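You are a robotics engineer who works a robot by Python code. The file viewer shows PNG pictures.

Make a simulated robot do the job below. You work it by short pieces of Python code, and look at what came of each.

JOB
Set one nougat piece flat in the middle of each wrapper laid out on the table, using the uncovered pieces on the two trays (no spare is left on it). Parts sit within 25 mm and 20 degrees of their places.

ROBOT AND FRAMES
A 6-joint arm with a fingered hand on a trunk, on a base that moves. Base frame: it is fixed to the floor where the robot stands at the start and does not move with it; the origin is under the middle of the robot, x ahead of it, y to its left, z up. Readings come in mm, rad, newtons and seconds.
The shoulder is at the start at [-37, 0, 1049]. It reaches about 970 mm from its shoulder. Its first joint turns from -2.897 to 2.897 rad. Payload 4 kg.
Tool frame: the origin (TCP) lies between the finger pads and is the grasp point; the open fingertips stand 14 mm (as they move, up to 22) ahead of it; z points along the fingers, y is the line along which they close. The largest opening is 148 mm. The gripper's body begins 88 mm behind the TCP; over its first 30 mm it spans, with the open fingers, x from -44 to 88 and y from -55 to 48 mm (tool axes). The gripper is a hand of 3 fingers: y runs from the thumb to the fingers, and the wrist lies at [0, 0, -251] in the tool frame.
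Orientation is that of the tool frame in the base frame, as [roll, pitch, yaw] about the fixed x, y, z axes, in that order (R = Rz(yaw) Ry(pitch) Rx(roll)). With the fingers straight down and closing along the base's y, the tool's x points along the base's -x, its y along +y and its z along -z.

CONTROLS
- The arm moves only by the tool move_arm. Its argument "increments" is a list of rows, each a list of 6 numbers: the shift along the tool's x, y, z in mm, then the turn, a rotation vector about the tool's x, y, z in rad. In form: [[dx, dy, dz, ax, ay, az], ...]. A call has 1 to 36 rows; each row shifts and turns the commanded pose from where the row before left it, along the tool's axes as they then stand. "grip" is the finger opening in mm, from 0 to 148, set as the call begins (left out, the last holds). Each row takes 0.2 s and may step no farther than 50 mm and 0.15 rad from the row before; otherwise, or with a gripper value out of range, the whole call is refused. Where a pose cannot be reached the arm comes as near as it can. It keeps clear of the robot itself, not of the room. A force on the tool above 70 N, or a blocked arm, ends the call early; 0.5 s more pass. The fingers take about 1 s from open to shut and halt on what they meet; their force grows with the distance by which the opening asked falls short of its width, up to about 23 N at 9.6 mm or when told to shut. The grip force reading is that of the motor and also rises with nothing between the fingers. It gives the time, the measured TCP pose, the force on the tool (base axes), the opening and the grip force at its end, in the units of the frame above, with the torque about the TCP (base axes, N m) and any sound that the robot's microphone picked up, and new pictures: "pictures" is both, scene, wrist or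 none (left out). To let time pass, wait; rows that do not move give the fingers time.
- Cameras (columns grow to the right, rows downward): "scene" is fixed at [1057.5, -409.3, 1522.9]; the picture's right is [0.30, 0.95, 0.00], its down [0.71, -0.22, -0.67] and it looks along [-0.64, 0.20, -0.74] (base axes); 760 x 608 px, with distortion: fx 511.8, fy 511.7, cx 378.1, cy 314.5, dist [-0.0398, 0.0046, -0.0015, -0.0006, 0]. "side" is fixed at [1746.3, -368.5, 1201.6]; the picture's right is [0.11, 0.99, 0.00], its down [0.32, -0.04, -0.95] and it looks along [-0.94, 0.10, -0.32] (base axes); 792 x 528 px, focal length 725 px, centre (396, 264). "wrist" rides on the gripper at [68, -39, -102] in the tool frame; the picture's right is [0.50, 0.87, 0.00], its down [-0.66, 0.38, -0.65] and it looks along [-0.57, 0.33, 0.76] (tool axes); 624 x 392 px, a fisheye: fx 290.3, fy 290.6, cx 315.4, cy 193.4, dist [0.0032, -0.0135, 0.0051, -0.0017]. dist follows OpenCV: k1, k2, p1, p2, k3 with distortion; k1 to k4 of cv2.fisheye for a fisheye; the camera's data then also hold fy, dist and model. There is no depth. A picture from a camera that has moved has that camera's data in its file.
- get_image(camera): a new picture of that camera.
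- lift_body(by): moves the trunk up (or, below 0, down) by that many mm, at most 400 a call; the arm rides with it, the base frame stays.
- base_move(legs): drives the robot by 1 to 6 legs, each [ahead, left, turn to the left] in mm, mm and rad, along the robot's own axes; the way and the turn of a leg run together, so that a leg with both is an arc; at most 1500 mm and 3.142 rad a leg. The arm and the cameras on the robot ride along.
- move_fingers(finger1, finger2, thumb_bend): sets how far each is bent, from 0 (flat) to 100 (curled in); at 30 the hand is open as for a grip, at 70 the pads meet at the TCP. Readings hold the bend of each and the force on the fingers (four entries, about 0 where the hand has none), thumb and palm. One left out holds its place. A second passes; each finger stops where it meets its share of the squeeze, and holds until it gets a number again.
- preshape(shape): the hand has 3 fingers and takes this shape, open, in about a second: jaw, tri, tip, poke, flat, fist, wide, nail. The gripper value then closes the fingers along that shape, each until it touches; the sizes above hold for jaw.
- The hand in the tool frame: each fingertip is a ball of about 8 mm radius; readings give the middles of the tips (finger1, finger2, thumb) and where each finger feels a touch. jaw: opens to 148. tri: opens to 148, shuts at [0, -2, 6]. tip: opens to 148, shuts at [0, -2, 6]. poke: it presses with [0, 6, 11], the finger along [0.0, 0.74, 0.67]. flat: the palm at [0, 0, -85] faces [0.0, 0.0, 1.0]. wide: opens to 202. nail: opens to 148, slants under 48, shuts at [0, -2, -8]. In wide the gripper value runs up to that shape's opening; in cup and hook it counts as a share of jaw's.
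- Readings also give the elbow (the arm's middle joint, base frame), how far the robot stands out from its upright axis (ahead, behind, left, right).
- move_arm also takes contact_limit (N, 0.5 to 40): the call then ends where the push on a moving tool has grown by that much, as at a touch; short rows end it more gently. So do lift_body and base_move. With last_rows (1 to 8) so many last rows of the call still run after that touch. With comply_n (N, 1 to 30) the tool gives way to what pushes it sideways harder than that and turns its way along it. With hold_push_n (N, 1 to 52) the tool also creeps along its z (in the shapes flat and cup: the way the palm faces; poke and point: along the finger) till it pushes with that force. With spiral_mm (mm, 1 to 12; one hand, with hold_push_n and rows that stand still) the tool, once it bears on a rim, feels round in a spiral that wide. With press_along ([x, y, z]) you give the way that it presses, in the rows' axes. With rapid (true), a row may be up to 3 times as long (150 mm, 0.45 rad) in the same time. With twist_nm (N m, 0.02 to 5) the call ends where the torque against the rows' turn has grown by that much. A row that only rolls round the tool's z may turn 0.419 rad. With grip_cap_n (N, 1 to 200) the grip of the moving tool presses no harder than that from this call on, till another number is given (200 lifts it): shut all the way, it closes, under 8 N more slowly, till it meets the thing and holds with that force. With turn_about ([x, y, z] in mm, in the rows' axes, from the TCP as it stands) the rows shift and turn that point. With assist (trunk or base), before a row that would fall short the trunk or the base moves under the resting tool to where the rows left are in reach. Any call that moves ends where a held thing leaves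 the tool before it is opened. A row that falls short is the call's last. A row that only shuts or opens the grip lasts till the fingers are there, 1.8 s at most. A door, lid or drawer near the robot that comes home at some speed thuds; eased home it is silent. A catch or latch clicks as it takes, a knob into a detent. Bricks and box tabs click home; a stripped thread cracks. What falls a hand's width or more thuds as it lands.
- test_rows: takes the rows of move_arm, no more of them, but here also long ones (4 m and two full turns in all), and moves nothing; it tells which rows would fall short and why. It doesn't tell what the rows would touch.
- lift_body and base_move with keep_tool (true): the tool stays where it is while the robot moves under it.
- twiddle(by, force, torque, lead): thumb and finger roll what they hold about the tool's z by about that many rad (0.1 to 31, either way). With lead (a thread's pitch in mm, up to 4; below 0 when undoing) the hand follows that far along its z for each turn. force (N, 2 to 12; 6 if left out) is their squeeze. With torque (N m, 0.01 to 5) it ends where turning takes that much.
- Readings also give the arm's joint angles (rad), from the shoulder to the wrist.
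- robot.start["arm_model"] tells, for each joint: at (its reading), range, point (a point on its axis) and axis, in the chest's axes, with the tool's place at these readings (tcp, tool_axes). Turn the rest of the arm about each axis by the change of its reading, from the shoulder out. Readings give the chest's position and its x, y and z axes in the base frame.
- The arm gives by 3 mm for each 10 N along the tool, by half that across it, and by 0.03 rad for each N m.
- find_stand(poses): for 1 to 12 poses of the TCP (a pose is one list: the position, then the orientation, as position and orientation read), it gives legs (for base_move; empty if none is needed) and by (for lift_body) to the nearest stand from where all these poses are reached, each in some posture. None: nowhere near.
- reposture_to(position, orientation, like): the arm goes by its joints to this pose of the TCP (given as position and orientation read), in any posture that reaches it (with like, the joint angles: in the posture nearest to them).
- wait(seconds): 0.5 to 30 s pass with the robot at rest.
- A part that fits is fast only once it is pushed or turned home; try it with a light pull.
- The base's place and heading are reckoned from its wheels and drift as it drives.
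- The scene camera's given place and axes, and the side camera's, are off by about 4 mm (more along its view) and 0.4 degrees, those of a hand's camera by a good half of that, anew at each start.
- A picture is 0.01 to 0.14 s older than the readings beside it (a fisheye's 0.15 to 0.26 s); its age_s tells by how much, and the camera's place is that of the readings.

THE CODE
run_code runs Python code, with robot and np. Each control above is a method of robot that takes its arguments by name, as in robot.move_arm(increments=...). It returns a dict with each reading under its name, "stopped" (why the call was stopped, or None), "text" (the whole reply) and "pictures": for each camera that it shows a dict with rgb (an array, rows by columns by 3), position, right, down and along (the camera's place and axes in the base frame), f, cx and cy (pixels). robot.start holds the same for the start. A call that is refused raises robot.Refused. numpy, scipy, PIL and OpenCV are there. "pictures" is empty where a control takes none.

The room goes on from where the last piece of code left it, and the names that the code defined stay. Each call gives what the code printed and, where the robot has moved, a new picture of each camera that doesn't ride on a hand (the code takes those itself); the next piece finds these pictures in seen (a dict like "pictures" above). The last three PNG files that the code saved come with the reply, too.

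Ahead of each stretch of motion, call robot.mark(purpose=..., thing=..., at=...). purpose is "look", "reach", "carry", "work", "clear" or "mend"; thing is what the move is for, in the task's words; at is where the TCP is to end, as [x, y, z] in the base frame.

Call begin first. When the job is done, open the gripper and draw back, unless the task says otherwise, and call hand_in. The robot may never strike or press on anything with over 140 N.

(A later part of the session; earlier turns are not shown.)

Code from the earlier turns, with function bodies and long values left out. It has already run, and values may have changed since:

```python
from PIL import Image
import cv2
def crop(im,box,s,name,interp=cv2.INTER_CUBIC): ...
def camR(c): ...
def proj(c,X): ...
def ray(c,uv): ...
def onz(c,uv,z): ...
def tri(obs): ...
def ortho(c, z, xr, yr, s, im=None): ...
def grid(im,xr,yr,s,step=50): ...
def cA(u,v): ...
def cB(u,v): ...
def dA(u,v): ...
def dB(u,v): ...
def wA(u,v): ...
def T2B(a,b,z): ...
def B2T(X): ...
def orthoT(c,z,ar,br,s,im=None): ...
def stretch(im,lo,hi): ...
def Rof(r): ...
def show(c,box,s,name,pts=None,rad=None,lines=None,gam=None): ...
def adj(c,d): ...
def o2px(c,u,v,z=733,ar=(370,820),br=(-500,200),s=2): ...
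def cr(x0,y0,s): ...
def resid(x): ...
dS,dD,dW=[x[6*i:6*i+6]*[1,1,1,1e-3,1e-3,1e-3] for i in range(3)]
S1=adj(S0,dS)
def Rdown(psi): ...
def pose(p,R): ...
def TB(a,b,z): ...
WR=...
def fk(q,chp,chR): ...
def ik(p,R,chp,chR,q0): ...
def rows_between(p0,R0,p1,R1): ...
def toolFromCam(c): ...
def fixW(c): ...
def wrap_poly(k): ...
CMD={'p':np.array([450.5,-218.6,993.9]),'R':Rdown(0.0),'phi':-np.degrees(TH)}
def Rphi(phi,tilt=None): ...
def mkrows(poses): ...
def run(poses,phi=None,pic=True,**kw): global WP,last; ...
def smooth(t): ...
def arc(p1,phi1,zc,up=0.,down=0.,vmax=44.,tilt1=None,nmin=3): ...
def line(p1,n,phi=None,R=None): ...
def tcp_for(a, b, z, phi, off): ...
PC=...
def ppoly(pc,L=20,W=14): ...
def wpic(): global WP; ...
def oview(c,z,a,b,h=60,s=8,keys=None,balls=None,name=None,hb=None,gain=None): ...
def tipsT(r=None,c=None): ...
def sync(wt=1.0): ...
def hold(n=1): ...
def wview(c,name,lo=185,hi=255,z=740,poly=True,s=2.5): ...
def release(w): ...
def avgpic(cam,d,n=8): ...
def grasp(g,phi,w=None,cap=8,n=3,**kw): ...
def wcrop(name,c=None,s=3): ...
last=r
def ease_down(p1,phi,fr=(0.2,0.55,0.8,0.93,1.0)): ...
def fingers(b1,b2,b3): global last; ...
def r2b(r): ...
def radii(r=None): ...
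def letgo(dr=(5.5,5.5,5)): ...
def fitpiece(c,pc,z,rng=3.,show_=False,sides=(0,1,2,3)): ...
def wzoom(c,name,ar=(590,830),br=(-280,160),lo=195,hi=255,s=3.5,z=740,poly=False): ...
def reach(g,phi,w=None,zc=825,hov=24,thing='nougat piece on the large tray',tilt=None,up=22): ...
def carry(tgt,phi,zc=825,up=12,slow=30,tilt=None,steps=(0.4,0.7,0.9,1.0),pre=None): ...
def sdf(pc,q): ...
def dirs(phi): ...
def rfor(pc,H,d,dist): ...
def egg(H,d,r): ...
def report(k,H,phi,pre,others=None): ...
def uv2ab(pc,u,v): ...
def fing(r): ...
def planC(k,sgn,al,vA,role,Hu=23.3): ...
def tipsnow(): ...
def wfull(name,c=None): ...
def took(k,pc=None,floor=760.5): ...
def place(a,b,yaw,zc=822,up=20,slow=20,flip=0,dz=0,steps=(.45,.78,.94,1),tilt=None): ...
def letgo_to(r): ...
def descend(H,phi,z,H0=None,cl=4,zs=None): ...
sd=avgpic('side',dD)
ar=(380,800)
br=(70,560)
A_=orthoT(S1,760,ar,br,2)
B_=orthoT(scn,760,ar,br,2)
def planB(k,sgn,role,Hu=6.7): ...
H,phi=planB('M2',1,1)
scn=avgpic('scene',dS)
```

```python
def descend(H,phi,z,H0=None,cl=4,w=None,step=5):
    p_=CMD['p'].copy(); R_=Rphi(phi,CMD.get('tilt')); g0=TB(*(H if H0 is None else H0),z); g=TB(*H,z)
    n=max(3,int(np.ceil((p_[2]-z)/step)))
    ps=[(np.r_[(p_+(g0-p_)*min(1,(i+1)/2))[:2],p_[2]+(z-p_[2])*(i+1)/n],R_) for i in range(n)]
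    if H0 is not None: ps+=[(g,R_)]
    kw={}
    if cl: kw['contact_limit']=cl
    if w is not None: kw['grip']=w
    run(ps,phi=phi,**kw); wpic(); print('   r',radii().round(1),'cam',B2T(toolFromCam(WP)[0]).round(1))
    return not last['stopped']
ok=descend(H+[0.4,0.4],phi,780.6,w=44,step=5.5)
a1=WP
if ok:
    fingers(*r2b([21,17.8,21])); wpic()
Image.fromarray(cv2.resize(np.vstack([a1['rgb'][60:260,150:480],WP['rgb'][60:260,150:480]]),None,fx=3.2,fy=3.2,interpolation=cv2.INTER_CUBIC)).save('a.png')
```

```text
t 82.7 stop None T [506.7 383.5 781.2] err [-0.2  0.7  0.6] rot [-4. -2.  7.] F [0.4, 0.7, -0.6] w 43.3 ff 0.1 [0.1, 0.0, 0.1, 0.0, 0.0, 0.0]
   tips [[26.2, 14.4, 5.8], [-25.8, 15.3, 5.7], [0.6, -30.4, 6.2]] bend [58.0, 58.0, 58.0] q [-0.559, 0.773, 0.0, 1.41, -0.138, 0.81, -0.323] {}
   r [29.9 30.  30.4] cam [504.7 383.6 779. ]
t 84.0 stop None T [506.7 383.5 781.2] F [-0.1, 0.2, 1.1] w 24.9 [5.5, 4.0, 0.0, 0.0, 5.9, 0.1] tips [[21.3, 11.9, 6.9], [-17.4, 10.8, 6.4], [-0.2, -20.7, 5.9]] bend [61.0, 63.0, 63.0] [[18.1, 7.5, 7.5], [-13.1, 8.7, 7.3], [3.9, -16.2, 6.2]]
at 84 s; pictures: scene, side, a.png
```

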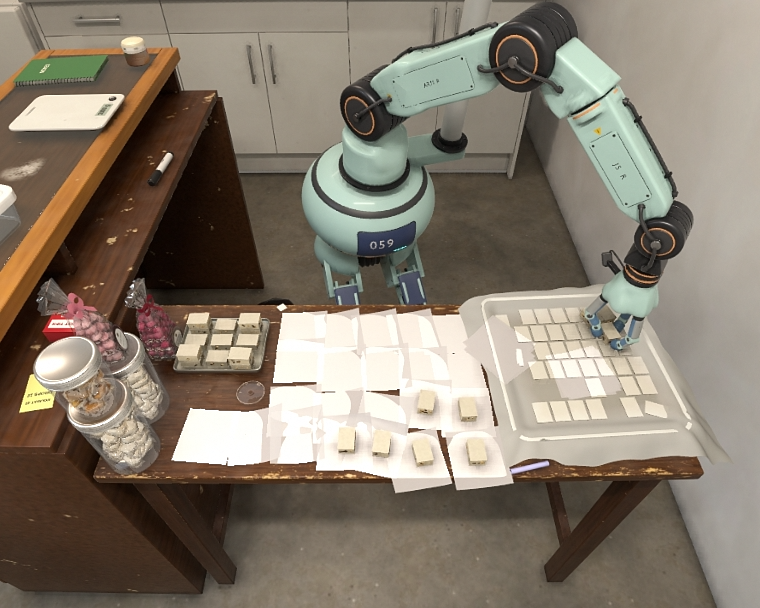

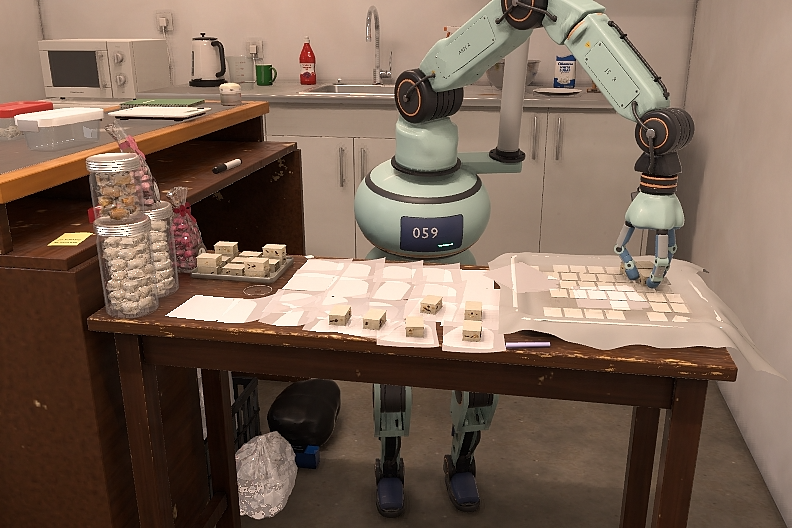

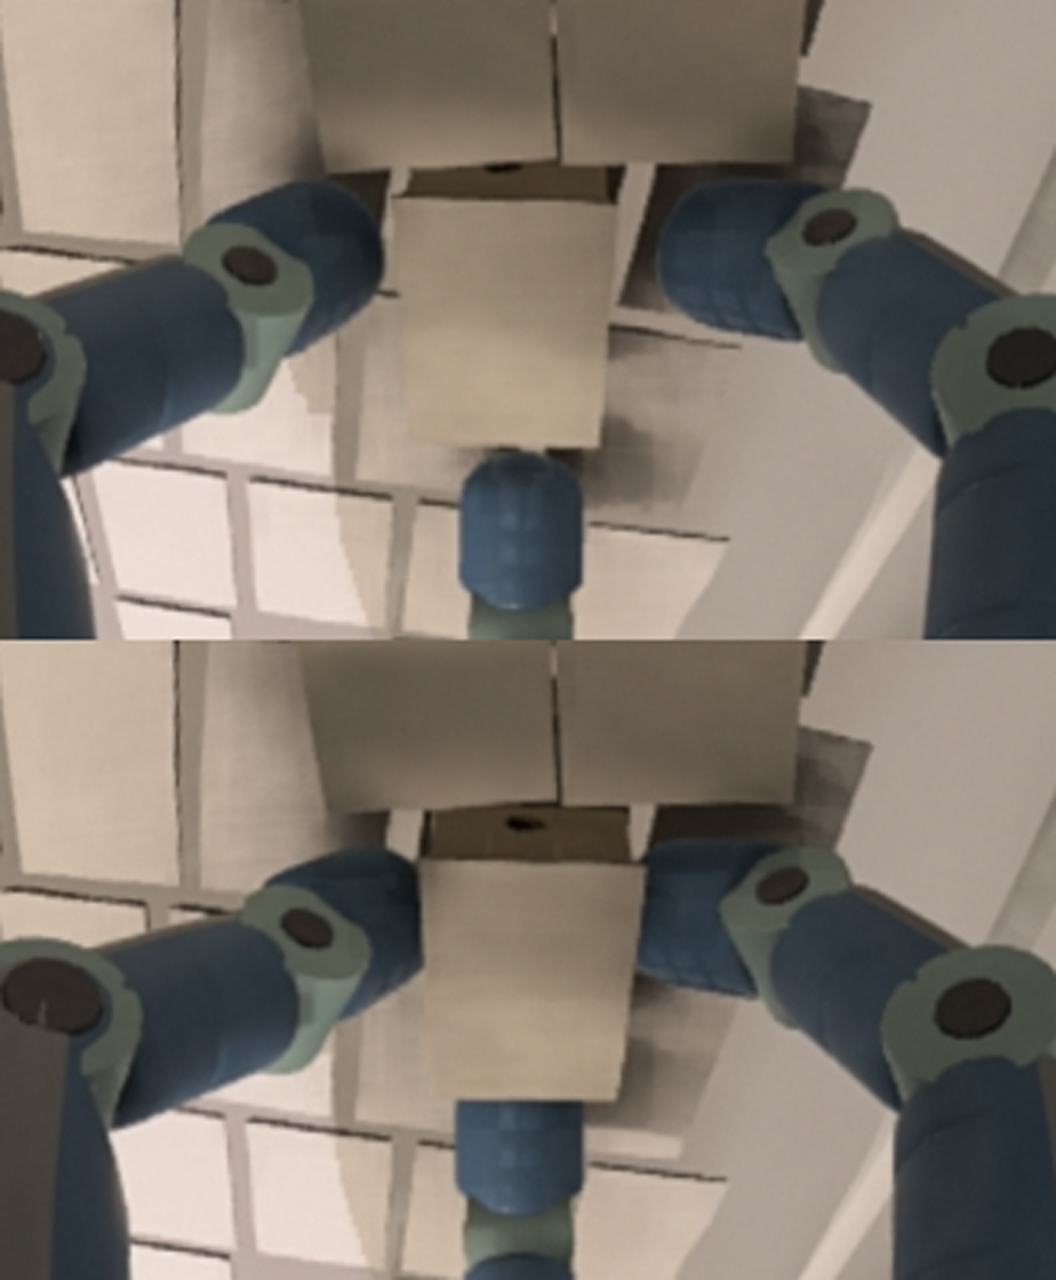

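```python
took('M2',(501.5,383.3,12))
place(565,23,0)
wfull('a.png')
scn=avgpic('scene',dS)
for k in ['L5','L6']:
    PC[k]=fitpiece(scn,PC[k],778.4,rng=3); print(k,np.array(PC[k]))
oview(scn,778.4,460,378,40,8,name='c.png',hb=60);
```

```text
{'off': array([ 4.37599138, -1.39315859]), 'dphi': np.float64(-29.5), 'h': np.float64(19.719742785937797)}
t 87.7 stop None T [570.4  21.7 758.2] err [ 0.9 -0.3 -1.1] rot [-3. -1.  1.] F [0.0, 1.0, -0.3] w 24.6 ff 8.5 [6.1, 3.9, 0.0, 0.0, 6.9, 0.0]
   tips [[21.9, 12.0, 6.2], [-16.3, 11.5, 6.1], [-0.2, -20.7, 5.9]] bend [61.0, 63.0, 63.0] q [0.108, 0.548, 0.0, 1.958, 0.038, 0.456, -0.895] {'touch': [[18.7, 6.6, 6.6], [-10.7, 8.2, 5.7], [3.2, -16.3, 6.1]]}
L5 [459.2 362.5  14.  778.4]
L6 [451.7 390.8  15.5 778.4]
at 88 s; pictures: scene, side, a.png, c.png
```

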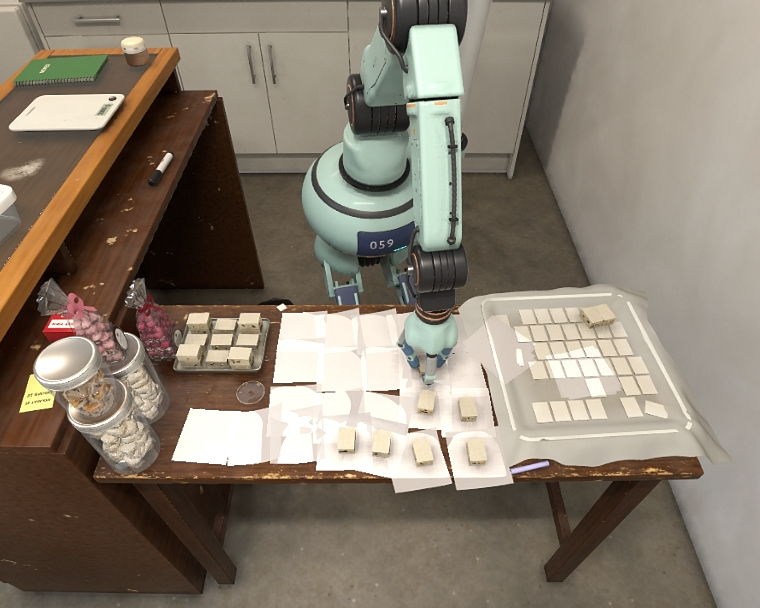

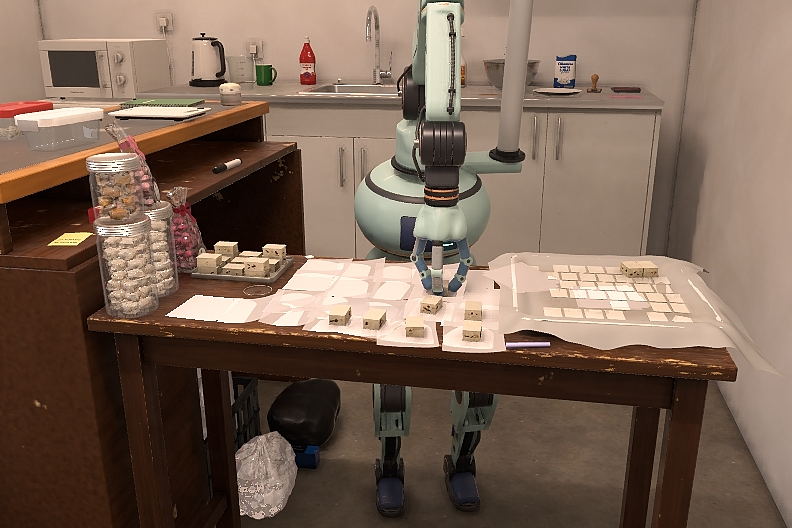

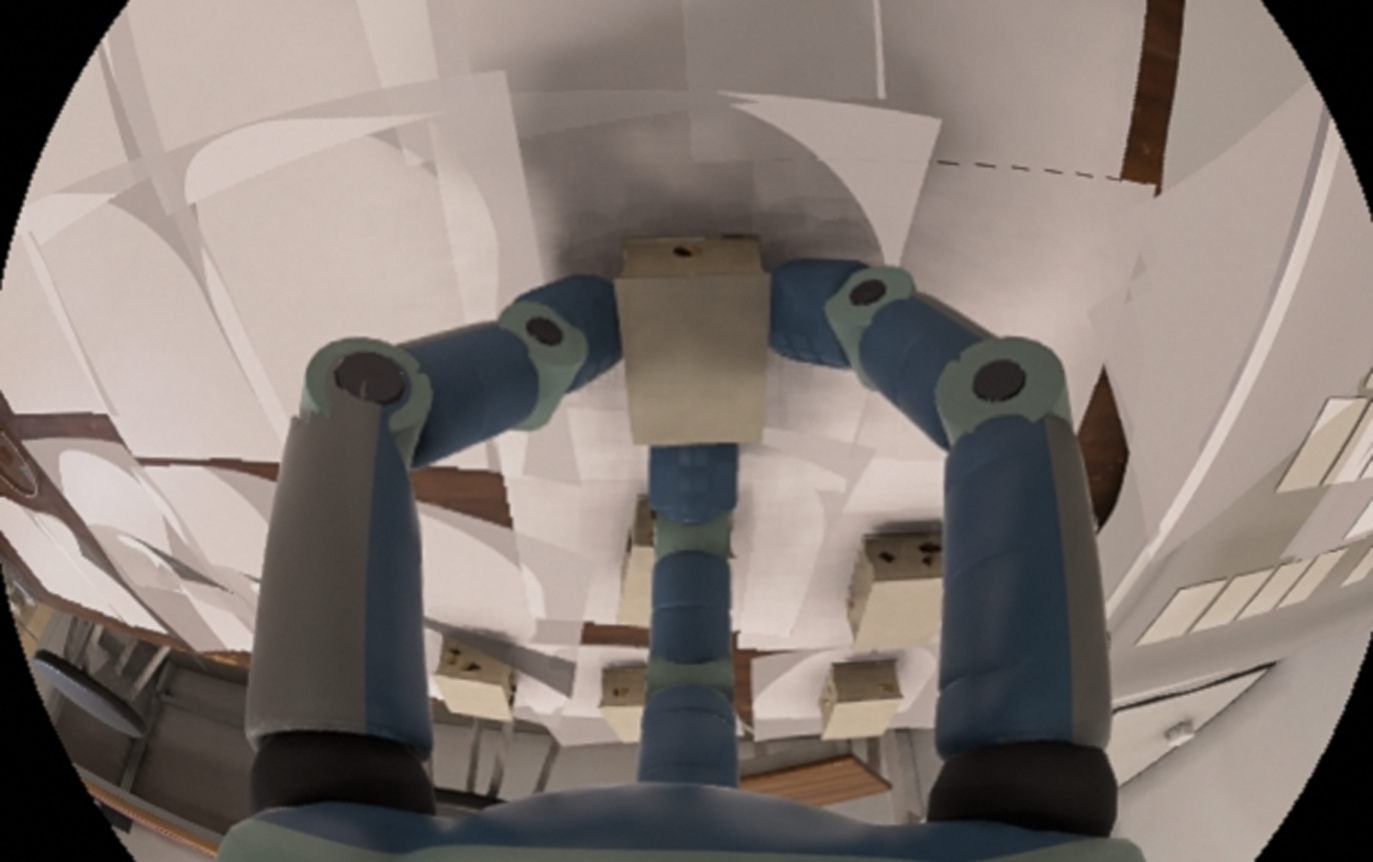

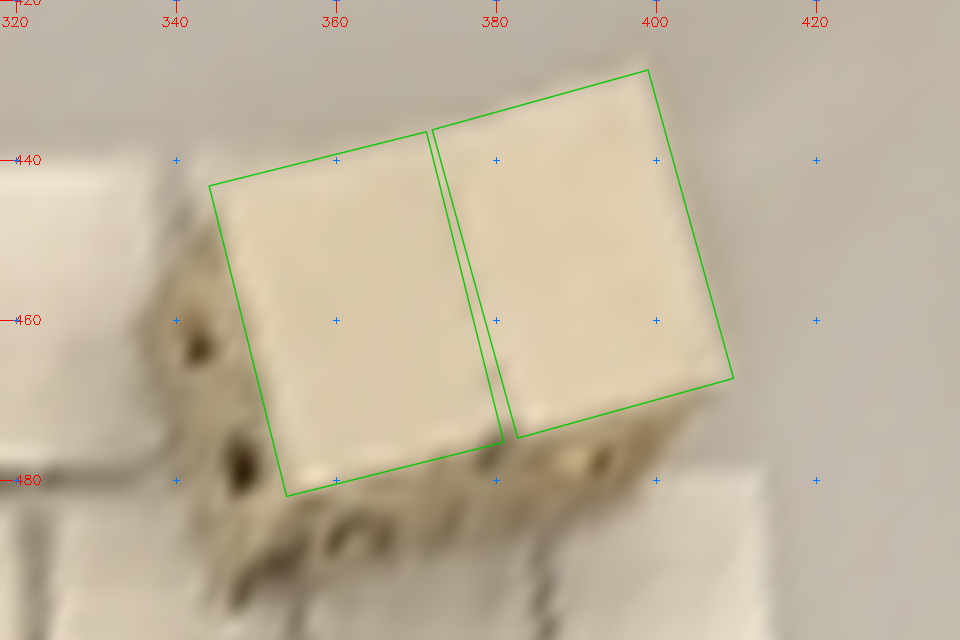

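```python
letgo((5.5,5.5,5.5))
PC['L5']=(459.2,362.5,14.5,778.4)
phi=14.5; H=uv2ab(PC['L5'],0,-11.5)
report('L5',H,phi,[37,37,14.5])
reach(TB(*H,780.6),phi,zc=824,up=22,hov=20)
fingers(*r2b([36.5,35.5,13.5])); wpic()
oview(fixW(WP),778.4,460,365,45,9,balls=tipsT(c=WP),name='a.png',hb=55)
scn=avgpic('scene',dS); wview(scn,'b.png',lo=150)
```

```text
t 88.6 stop None T [570.3  21.9 758.5] F [-0.4, 0.4, 0.2] w 35.8 [0.0, 0.0, 0.0, 0.0, 0.0, 0.1] tips [[27.2, 16.0, 5.5], [-21.1, 13.5, 5.8], [-0.2, -26.6, 5.7]] bend [57.0, 60.0, 60.0] None
  f1 touch r 32.4 at uv [-28.1   4.7]  pre r 37.0 own gap 4.0  others (5.1, 'L6')
  f2 touch r 32.4 at uv [28.1  4.7]  pre r 37.0 own gap 4.0  others (5.5, 'L6')
  f3 touch r 10.6 at uv [  0.  -22.1]  pre r 14.5 own gap 4.0  others (29.4, 'L6')
t 91.5 stop None T [461.6 351.9 800.7] err [-0.4  0.5  0.1] rot [4. 2. 5.] F [0.6, -0.1, -0.3] w 35.4 ff 0.1 [0.0, 0.1, 0.0, 0.0, 0.0, 0.0]
   tips [[27.2, 16.0, 5.5], [-21.1, 13.5, 5.8], [-0.3, -26.0, 6.6]] bend [57.0, 60.0, 60.0] q [-0.583, 0.63, 0.0, 1.648, -0.143, 0.719, -0.841] {}
t 92.5 stop None T [461.4 351.3 801.1] F [0.5, -0.3, -0.2] w 30.8 [0.1, 0.0, 0.0, 0.0, 0.0, 0.0] tips [[31.8, 18.8, 5.9], [-31.2, 18.2, 6.2], [0.3, -14.0, 6.2]] bend [54.0, 55.0, 66.0] None
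at 93 s; pictures: scene, side, a.png, b.png
```

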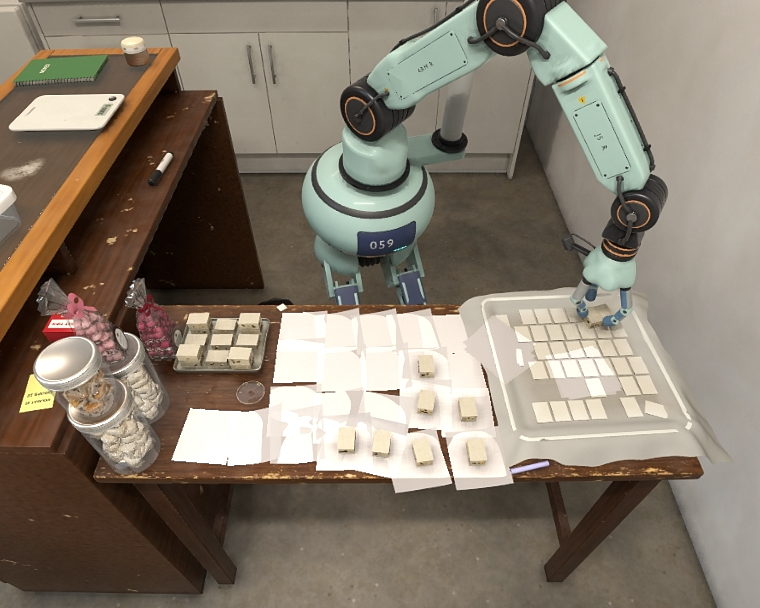

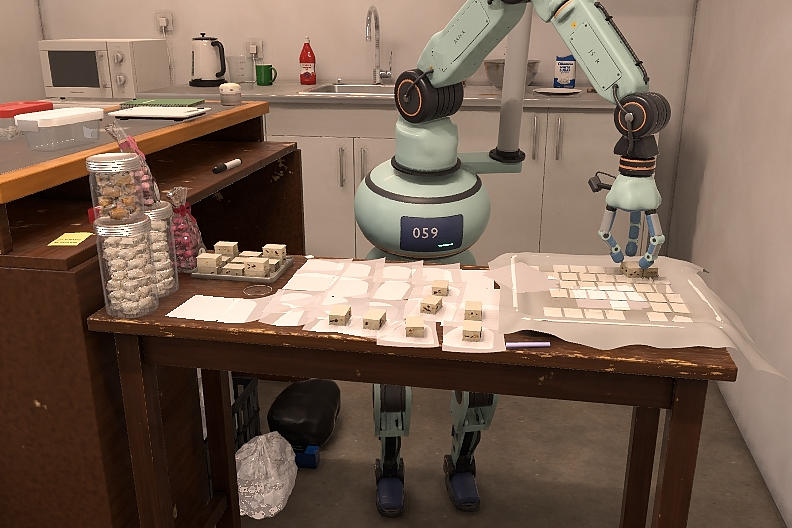

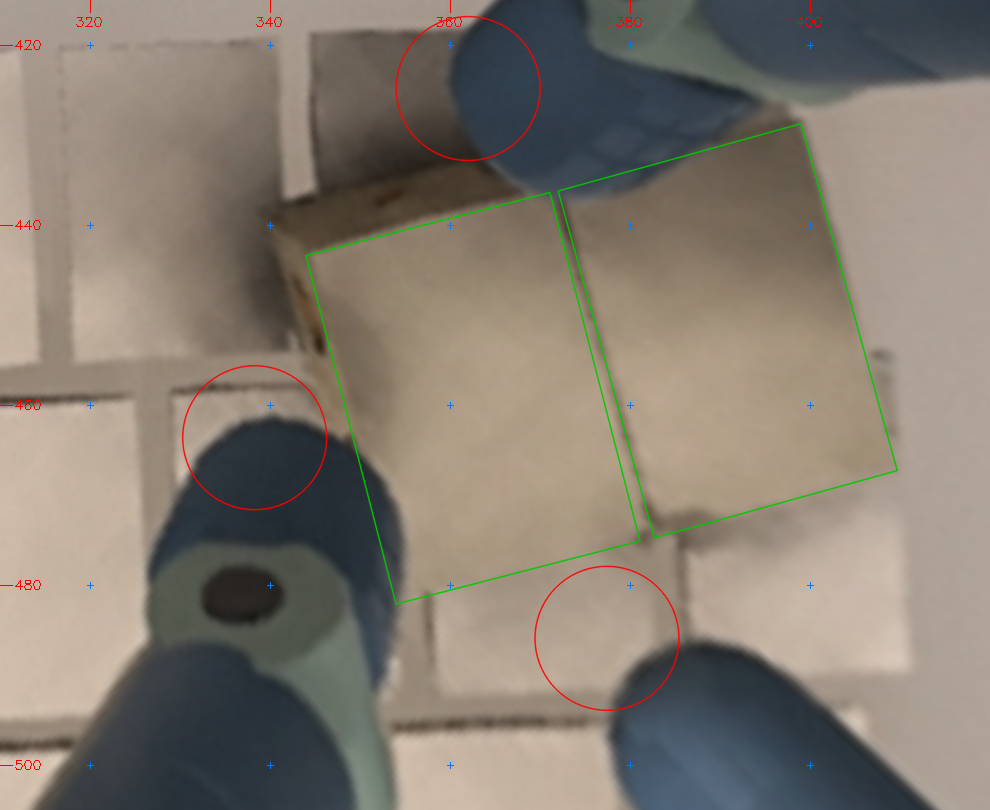

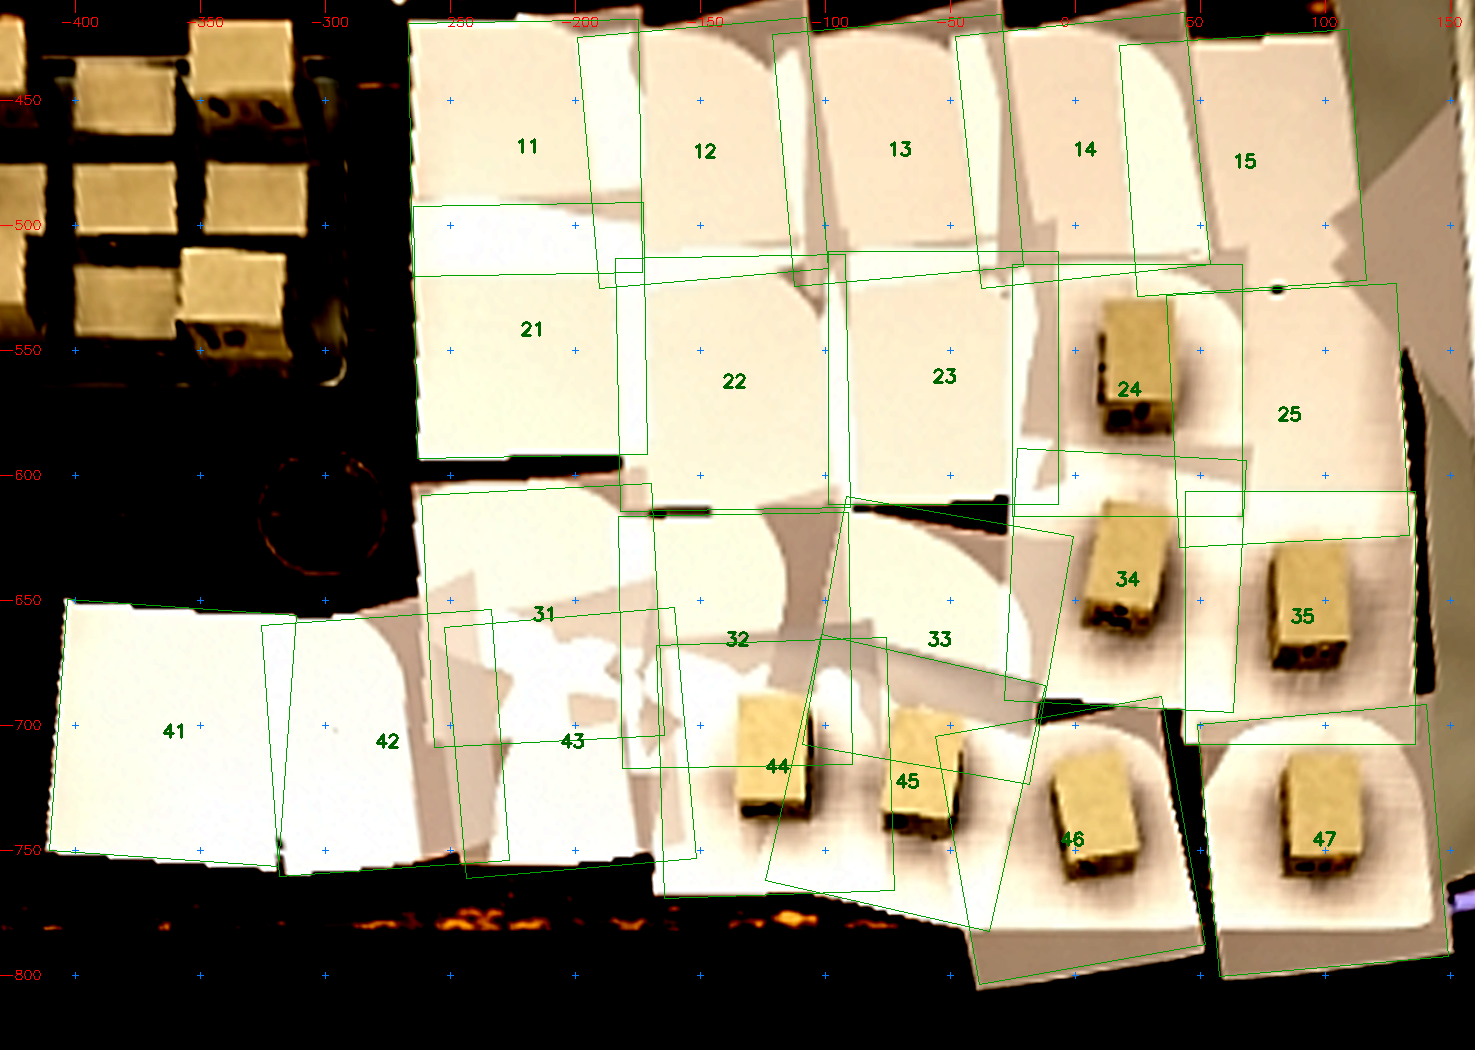

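```python
def held_ok(mn=0.8):
    f=np.array(last['finger forces'])[[0,1,4]]; return (np.sort(f)[1]>2.0) and f.min()>=mn
ok=descend(H,phi,780.6,cl=None,step=7)
fingers(*r2b([27.6,27.6,6.3])); wpic(); a1=WP
if held_ok():
    took('L5'); place(475,71,4)
    wfull('a.png')
    scn=avgpic('scene',dS); PC['L6']=fitpiece(scn,PC['L6'],778.4,rng=3); print(np.array(PC['L6']))
    oview(scn,778.4,460,388,40,8,name='c.png',hb=50)
else: wcrop('a.png')
```

```text
t 93.6 stop None T [461.5 353.  780.1] err [-0.6  1.6 -0.5] rot [-1.  3.  3.] F [-0.4, 0.6, 0.7] w 30.7 ff 0.0 [0.0, 0.0, 0.0, 0.0, 0.0, 0.0]
   tips [[31.8, 18.8, 5.9], [-31.2, 18.2, 6.2], [-0.2, -13.1, 5.7]] bend [54.0, 55.0, 67.0] q [-0.579, 0.668, 0.0, 1.644, -0.152, 0.686, -0.833] {}
   r [36.9 36.1 13.1] cam [460.8 353.5 779.8]
t 94.8 stop None T [461.5 352.8 780.6] F [-0.1, -0.4, 0.4] w 20.2 [5.0, 4.9, 0.0, 0.0, 4.0, 0.0] tips [[26.4, 15.8, 6.7], [-26.1, 15.1, 7.0], [0.7, -8.6, 6.2]] bend [58.0, 58.0, 70.0] [[20.6, 15.7, 7.1], [-20.4, 14.0, 7.2], [0.7, -2.2, 6.1]]
{'off': array([-0.36304947, 10.24939478]), 'dphi': 0.0, 'h': np.float64(19.979725561957366)}
t 97.8 stop None T [475.2  59.3 760.5] err [-0.2 -1.4  0.9] rot [-1. -2.  2.] F [-0.4, -0.2, 4.4] w 18.7 ff 5.0 [5.5, 5.3, 0.0, 0.0, 0.0, 0.0]
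   tips [[24.2, 15.4, 5.9], [-25.2, 15.7, 6.6], [0.7, -8.6, 6.2]] bend [59.0, 58.0, 70.0] q [-0.038, 0.44, 0.0, 2.234, -0.023, 0.29, -1.278] {'touch': [[20.1, 15.1, 7.0], [-19.6, 13.3, 5.7], None]}
[451.2 393.   15.  778.4]
at 98 s; pictures: scene, side, a.png, c.png
```

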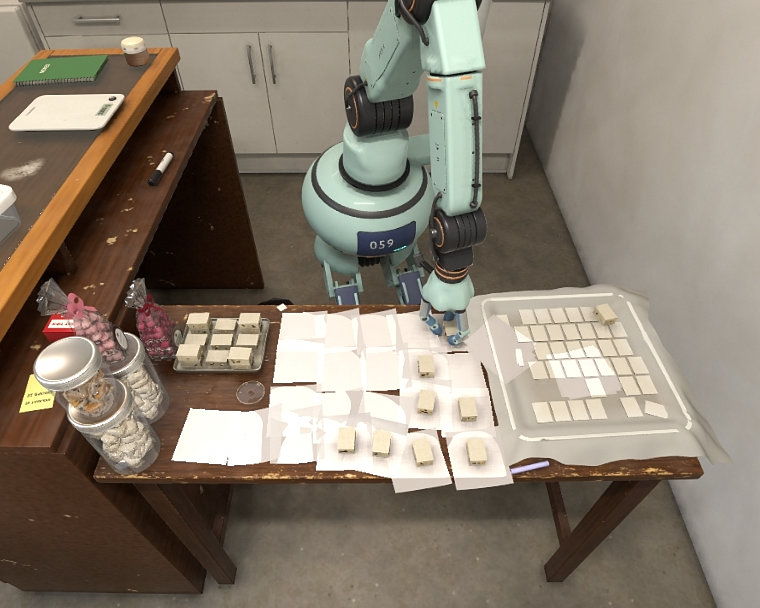

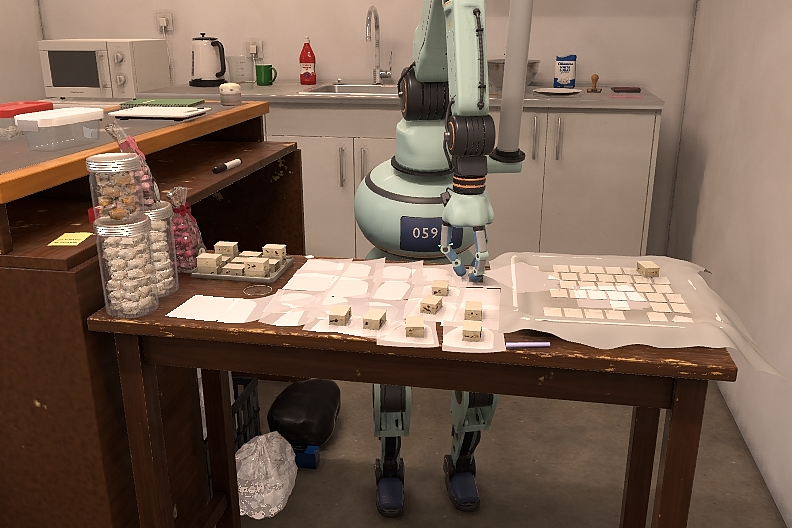

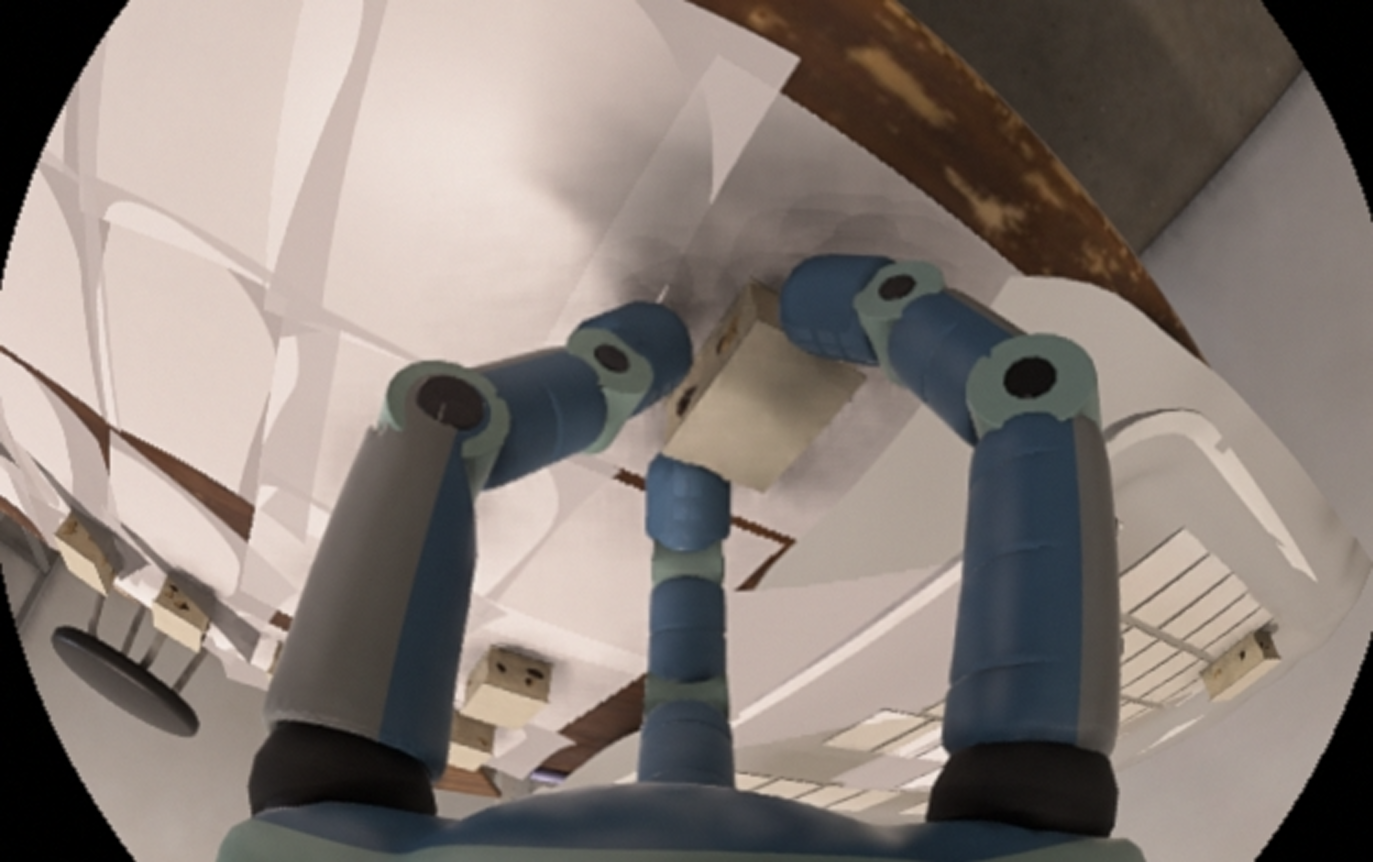

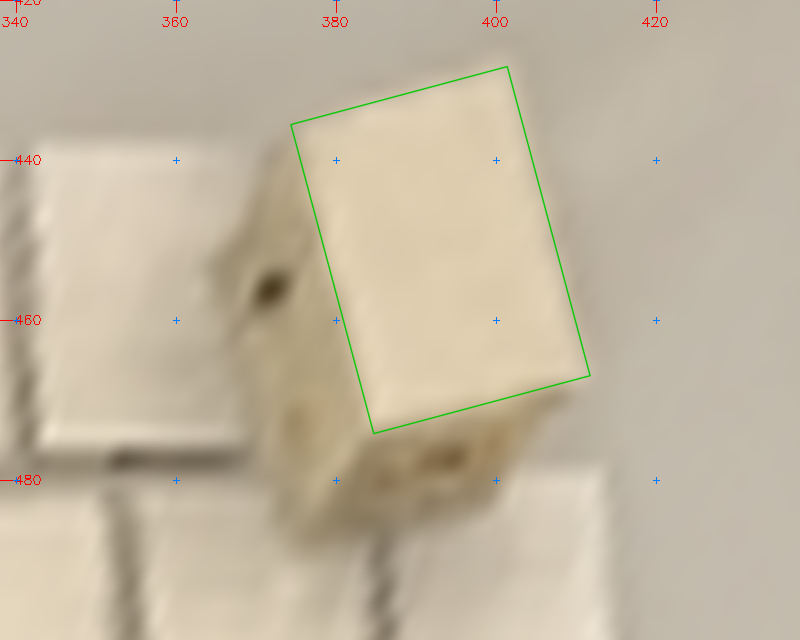

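```python
letgo((6,6,2))
H,phi=planB('L6',-1,0); report('L6',H,phi,[30,30,30]); print(H,phi)
reach(TB(*H,780.6),phi,zc=826,up=26,hov=30)
oview(fixW(WP),778.4,452,393,45,9,balls=tipsT(c=WP),name='a.png',hb=55)
scn=avgpic('scene',dS); wview(scn,'b.png',lo=150)
sd=avgpic('side',dD); crop(sd['rgb'],(400,255,520,355),9,'c.png');
```

```text
t 98.8 stop None T [475.7  61.5 759. ] F [0.2, 0.6, 0.4] w 28.0 [0.0, 0.0, 0.1, 0.0, 0.1, 0.0] tips [[31.1, 17.8, 5.7], [-31.7, 17.7, 6.4], [-0.2, -11.8, 6.2]] bend [55.0, 54.0, 68.0] None
  f1 touch r 21.4 at uv [-28.1   0. ]  pre r 30.0 own gap 8.7  others (99, '')
  f2 touch r 25.5 at uv [ 6.1 22.1]  pre r 30.0 own gap 4.0  others (99, '')
  f3 touch r 25.5 at uv [  6.1 -22.1]  pre r 30.0 own gap 4.0  others (99, '')
[444.72829696 391.2659124 ] 45.0
t 101.4 stop None T [444.9 391.2 810.7] err [ 0.1 -0.1  0.1] rot [1. 0. 3.] F [-1.4, 0.5, -0.3] w 27.9 ff 0.2 [0.1, 0.0, 0.0, 0.0, 0.1, 0.0]
   tips [[31.1, 17.8, 5.7], [-31.7, 17.7, 6.4], [-0.2, -11.8, 6.2]] bend [55.0, 54.0, 68.0] q [-0.653, 0.663, 0.0, 1.555, -0.154, 0.787, -1.3] {}
at 101 s; pictures: scene, side, a.png, b.png, c.png
```

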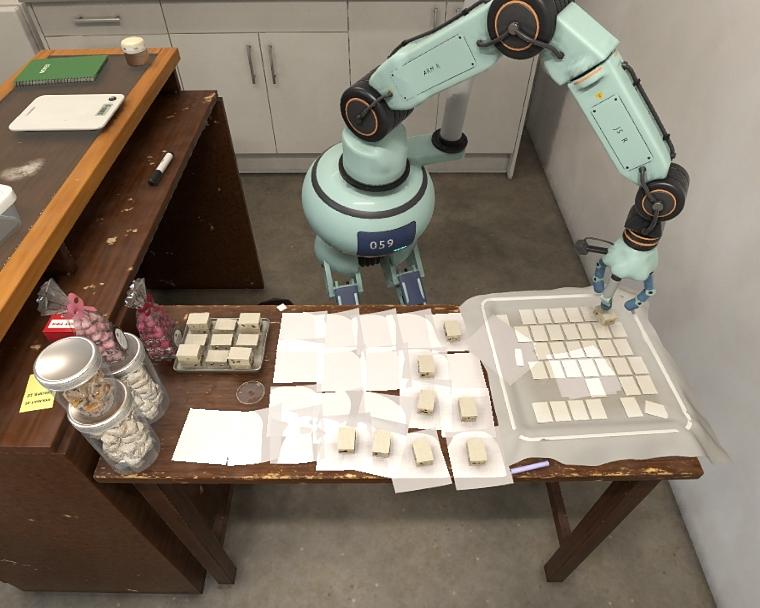

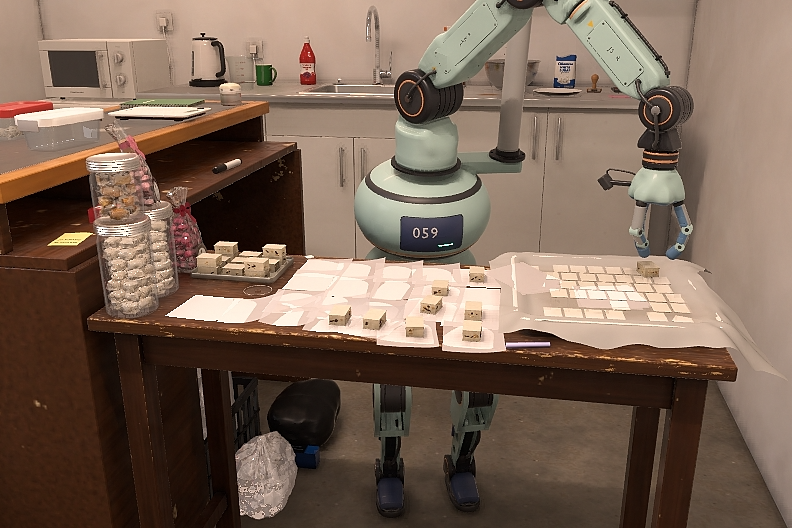

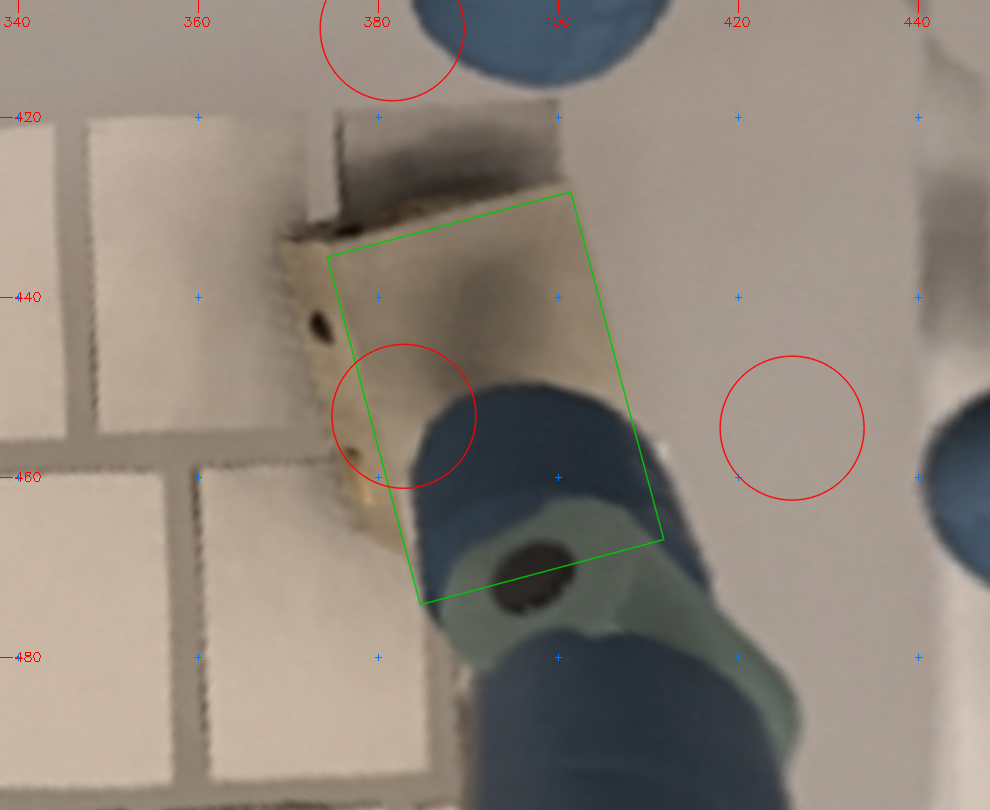

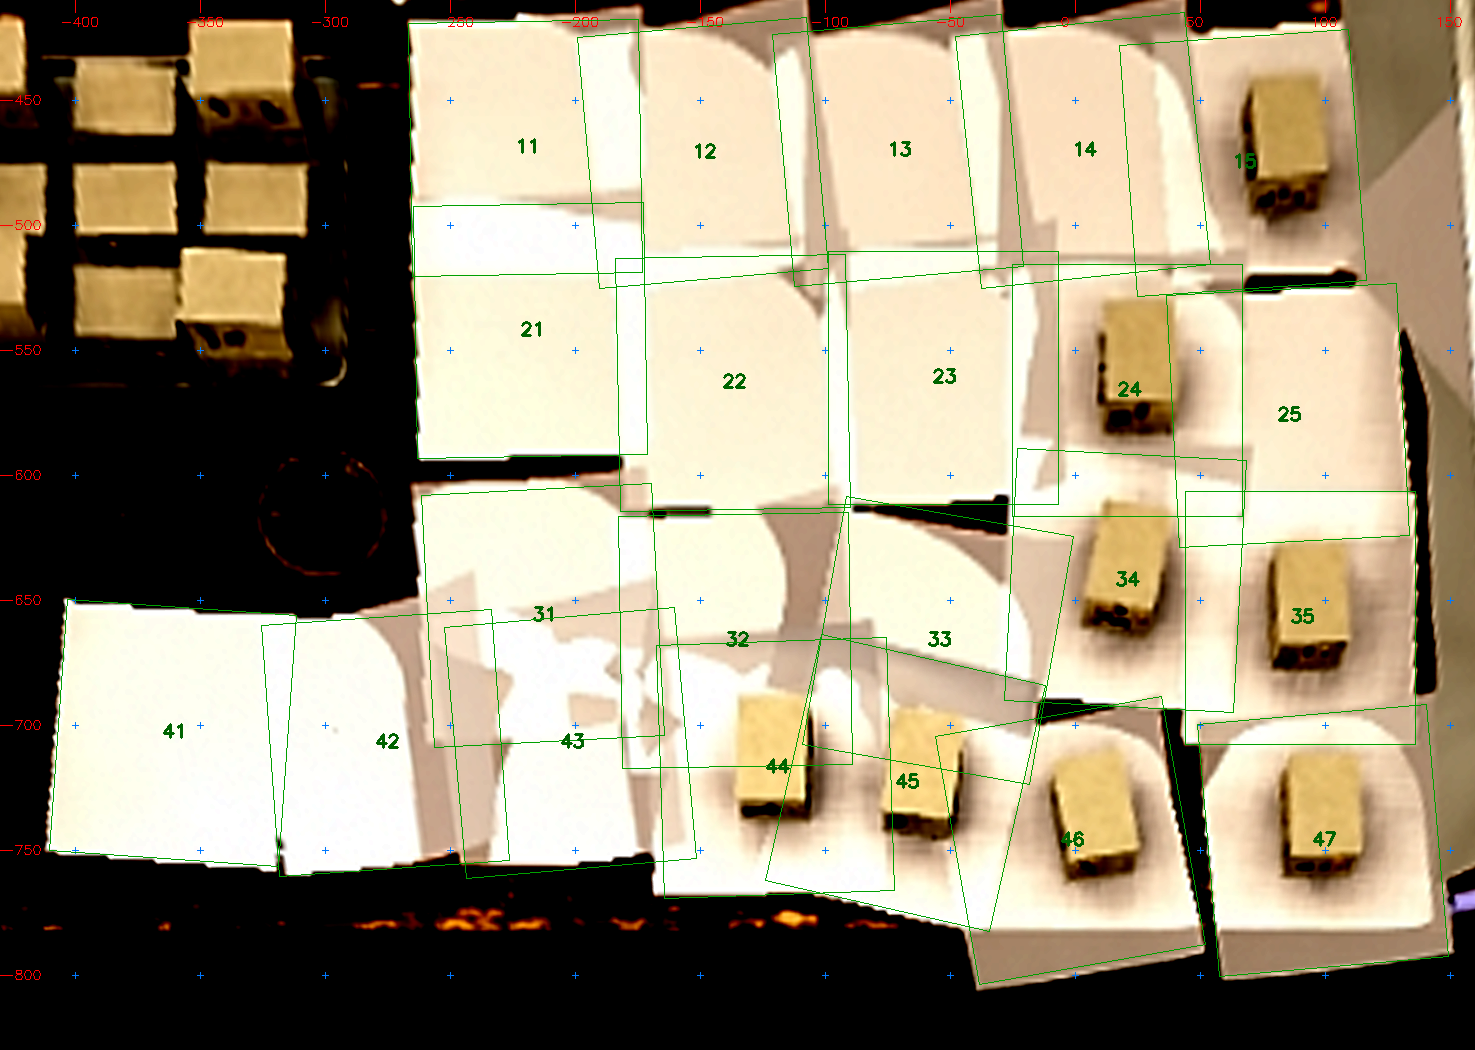

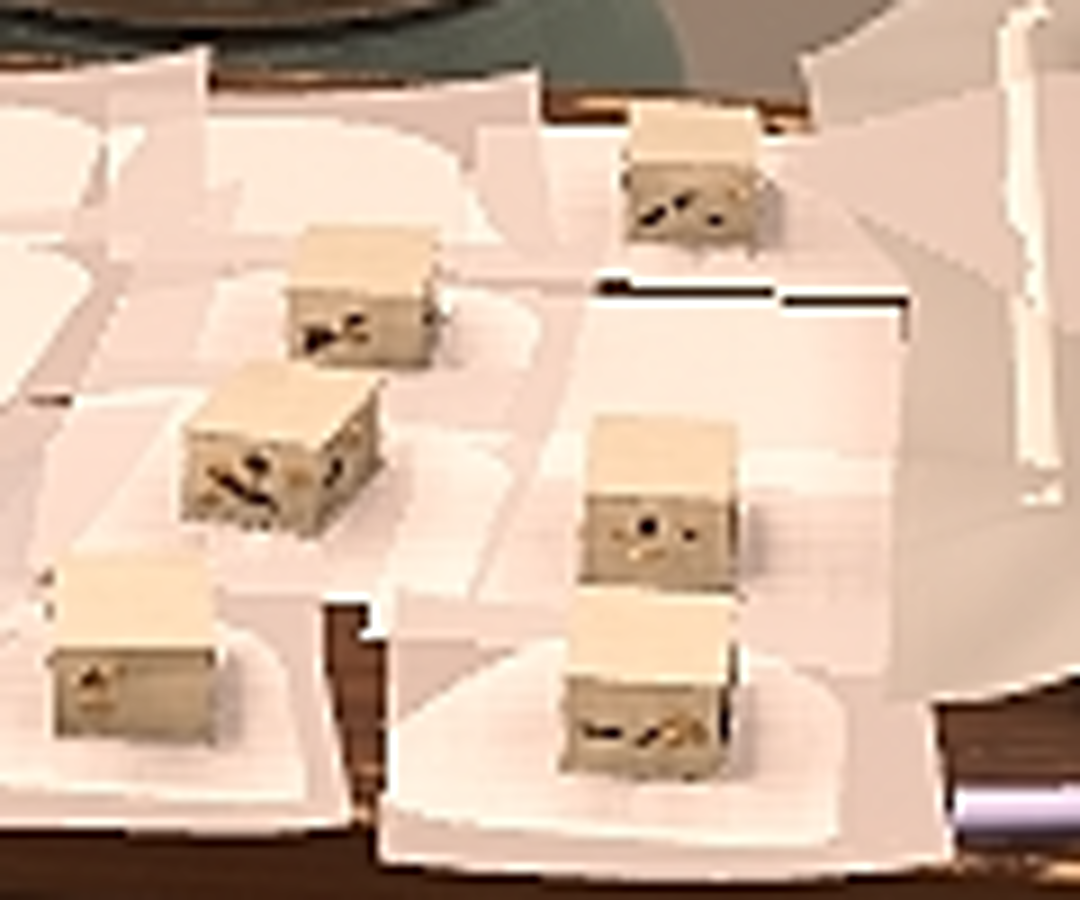

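```python
WR['15']=(470,80,4)
ok=descend(H+[-0.3,0],phi,780.4,w=44,step=5.5)
a1=WP
if ok:
    fingers(*r2b([18.6,21.3,21.3])); wpic()
    if held_ok():
        took('L6'); place(579,81,3,slow=42,zc=828,steps=(.35,.65,.85,.96,1)); wfull('a.png')
    else: wcrop('a.png')
```

```text
t 103.0 stop None T [444.4 389.8 779.2] err [-0.1 -1.5 -1.2] rot [ 1. -1.  3.] F [-0.1, 0.4, 0.3] w 42.1 ff 0.1 [0.0, 0.1, 0.1, 0.1, 0.1, 0.0]
   tips [[25.7, 15.5, 5.5], [-25.8, 15.4, 5.6], [0.1, -29.9, 6.2]] bend [58.0, 58.0, 59.0] q [-0.646, 0.714, 0.0, 1.562, -0.162, 0.728, -1.293] {}
   r [30.  30.  29.9] cam [444.7 391.4 778.2]
t 104.3 stop None T [444.3 389.6 779.6] F [-1.1, -0.1, 0.3] w 23.3 [3.1, 3.9, 0.1, 0.0, 3.7, 0.1] tips [[17.5, 10.3, 7.4], [-20.2, 11.3, 5.9], [-0.1, -23.6, 6.4]] bend [63.0, 62.0, 61.0] [[13.6, 7.4, 6.8], [-17.2, 5.9, 5.7], [-2.9, -18.0, 5.7]]
{'off': array([-6.3538119 , -3.14983087]), 'dphi': np.float64(30.0), 'h': np.float64(19.022207359805066)}
t 107.8 stop None T [573.1  80.  757.9] err [ 1.1 -0.2 -0.7] rot [-4.  2.  4.] F [0.0, 1.0, -0.1] w 22.6 ff 5.7 [2.9, 4.2, 0.0, 0.0, 4.0, 0.0]
   tips [[17.5, 10.3, 7.4], [-20.2, 11.3, 5.9], [-0.1, -23.6, 6.4]] bend [63.0, 62.0, 61.0] q [-0.01, 0.574, 0.0, 1.89, -0.01, 0.497, -1.826] {'touch': [[12.2, 6.6, 7.0], [-17.6, 6.5, 6.3], [-2.5, -18.4, 6.2]]}
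at 108 s; pictures: scene, side, a.png
```

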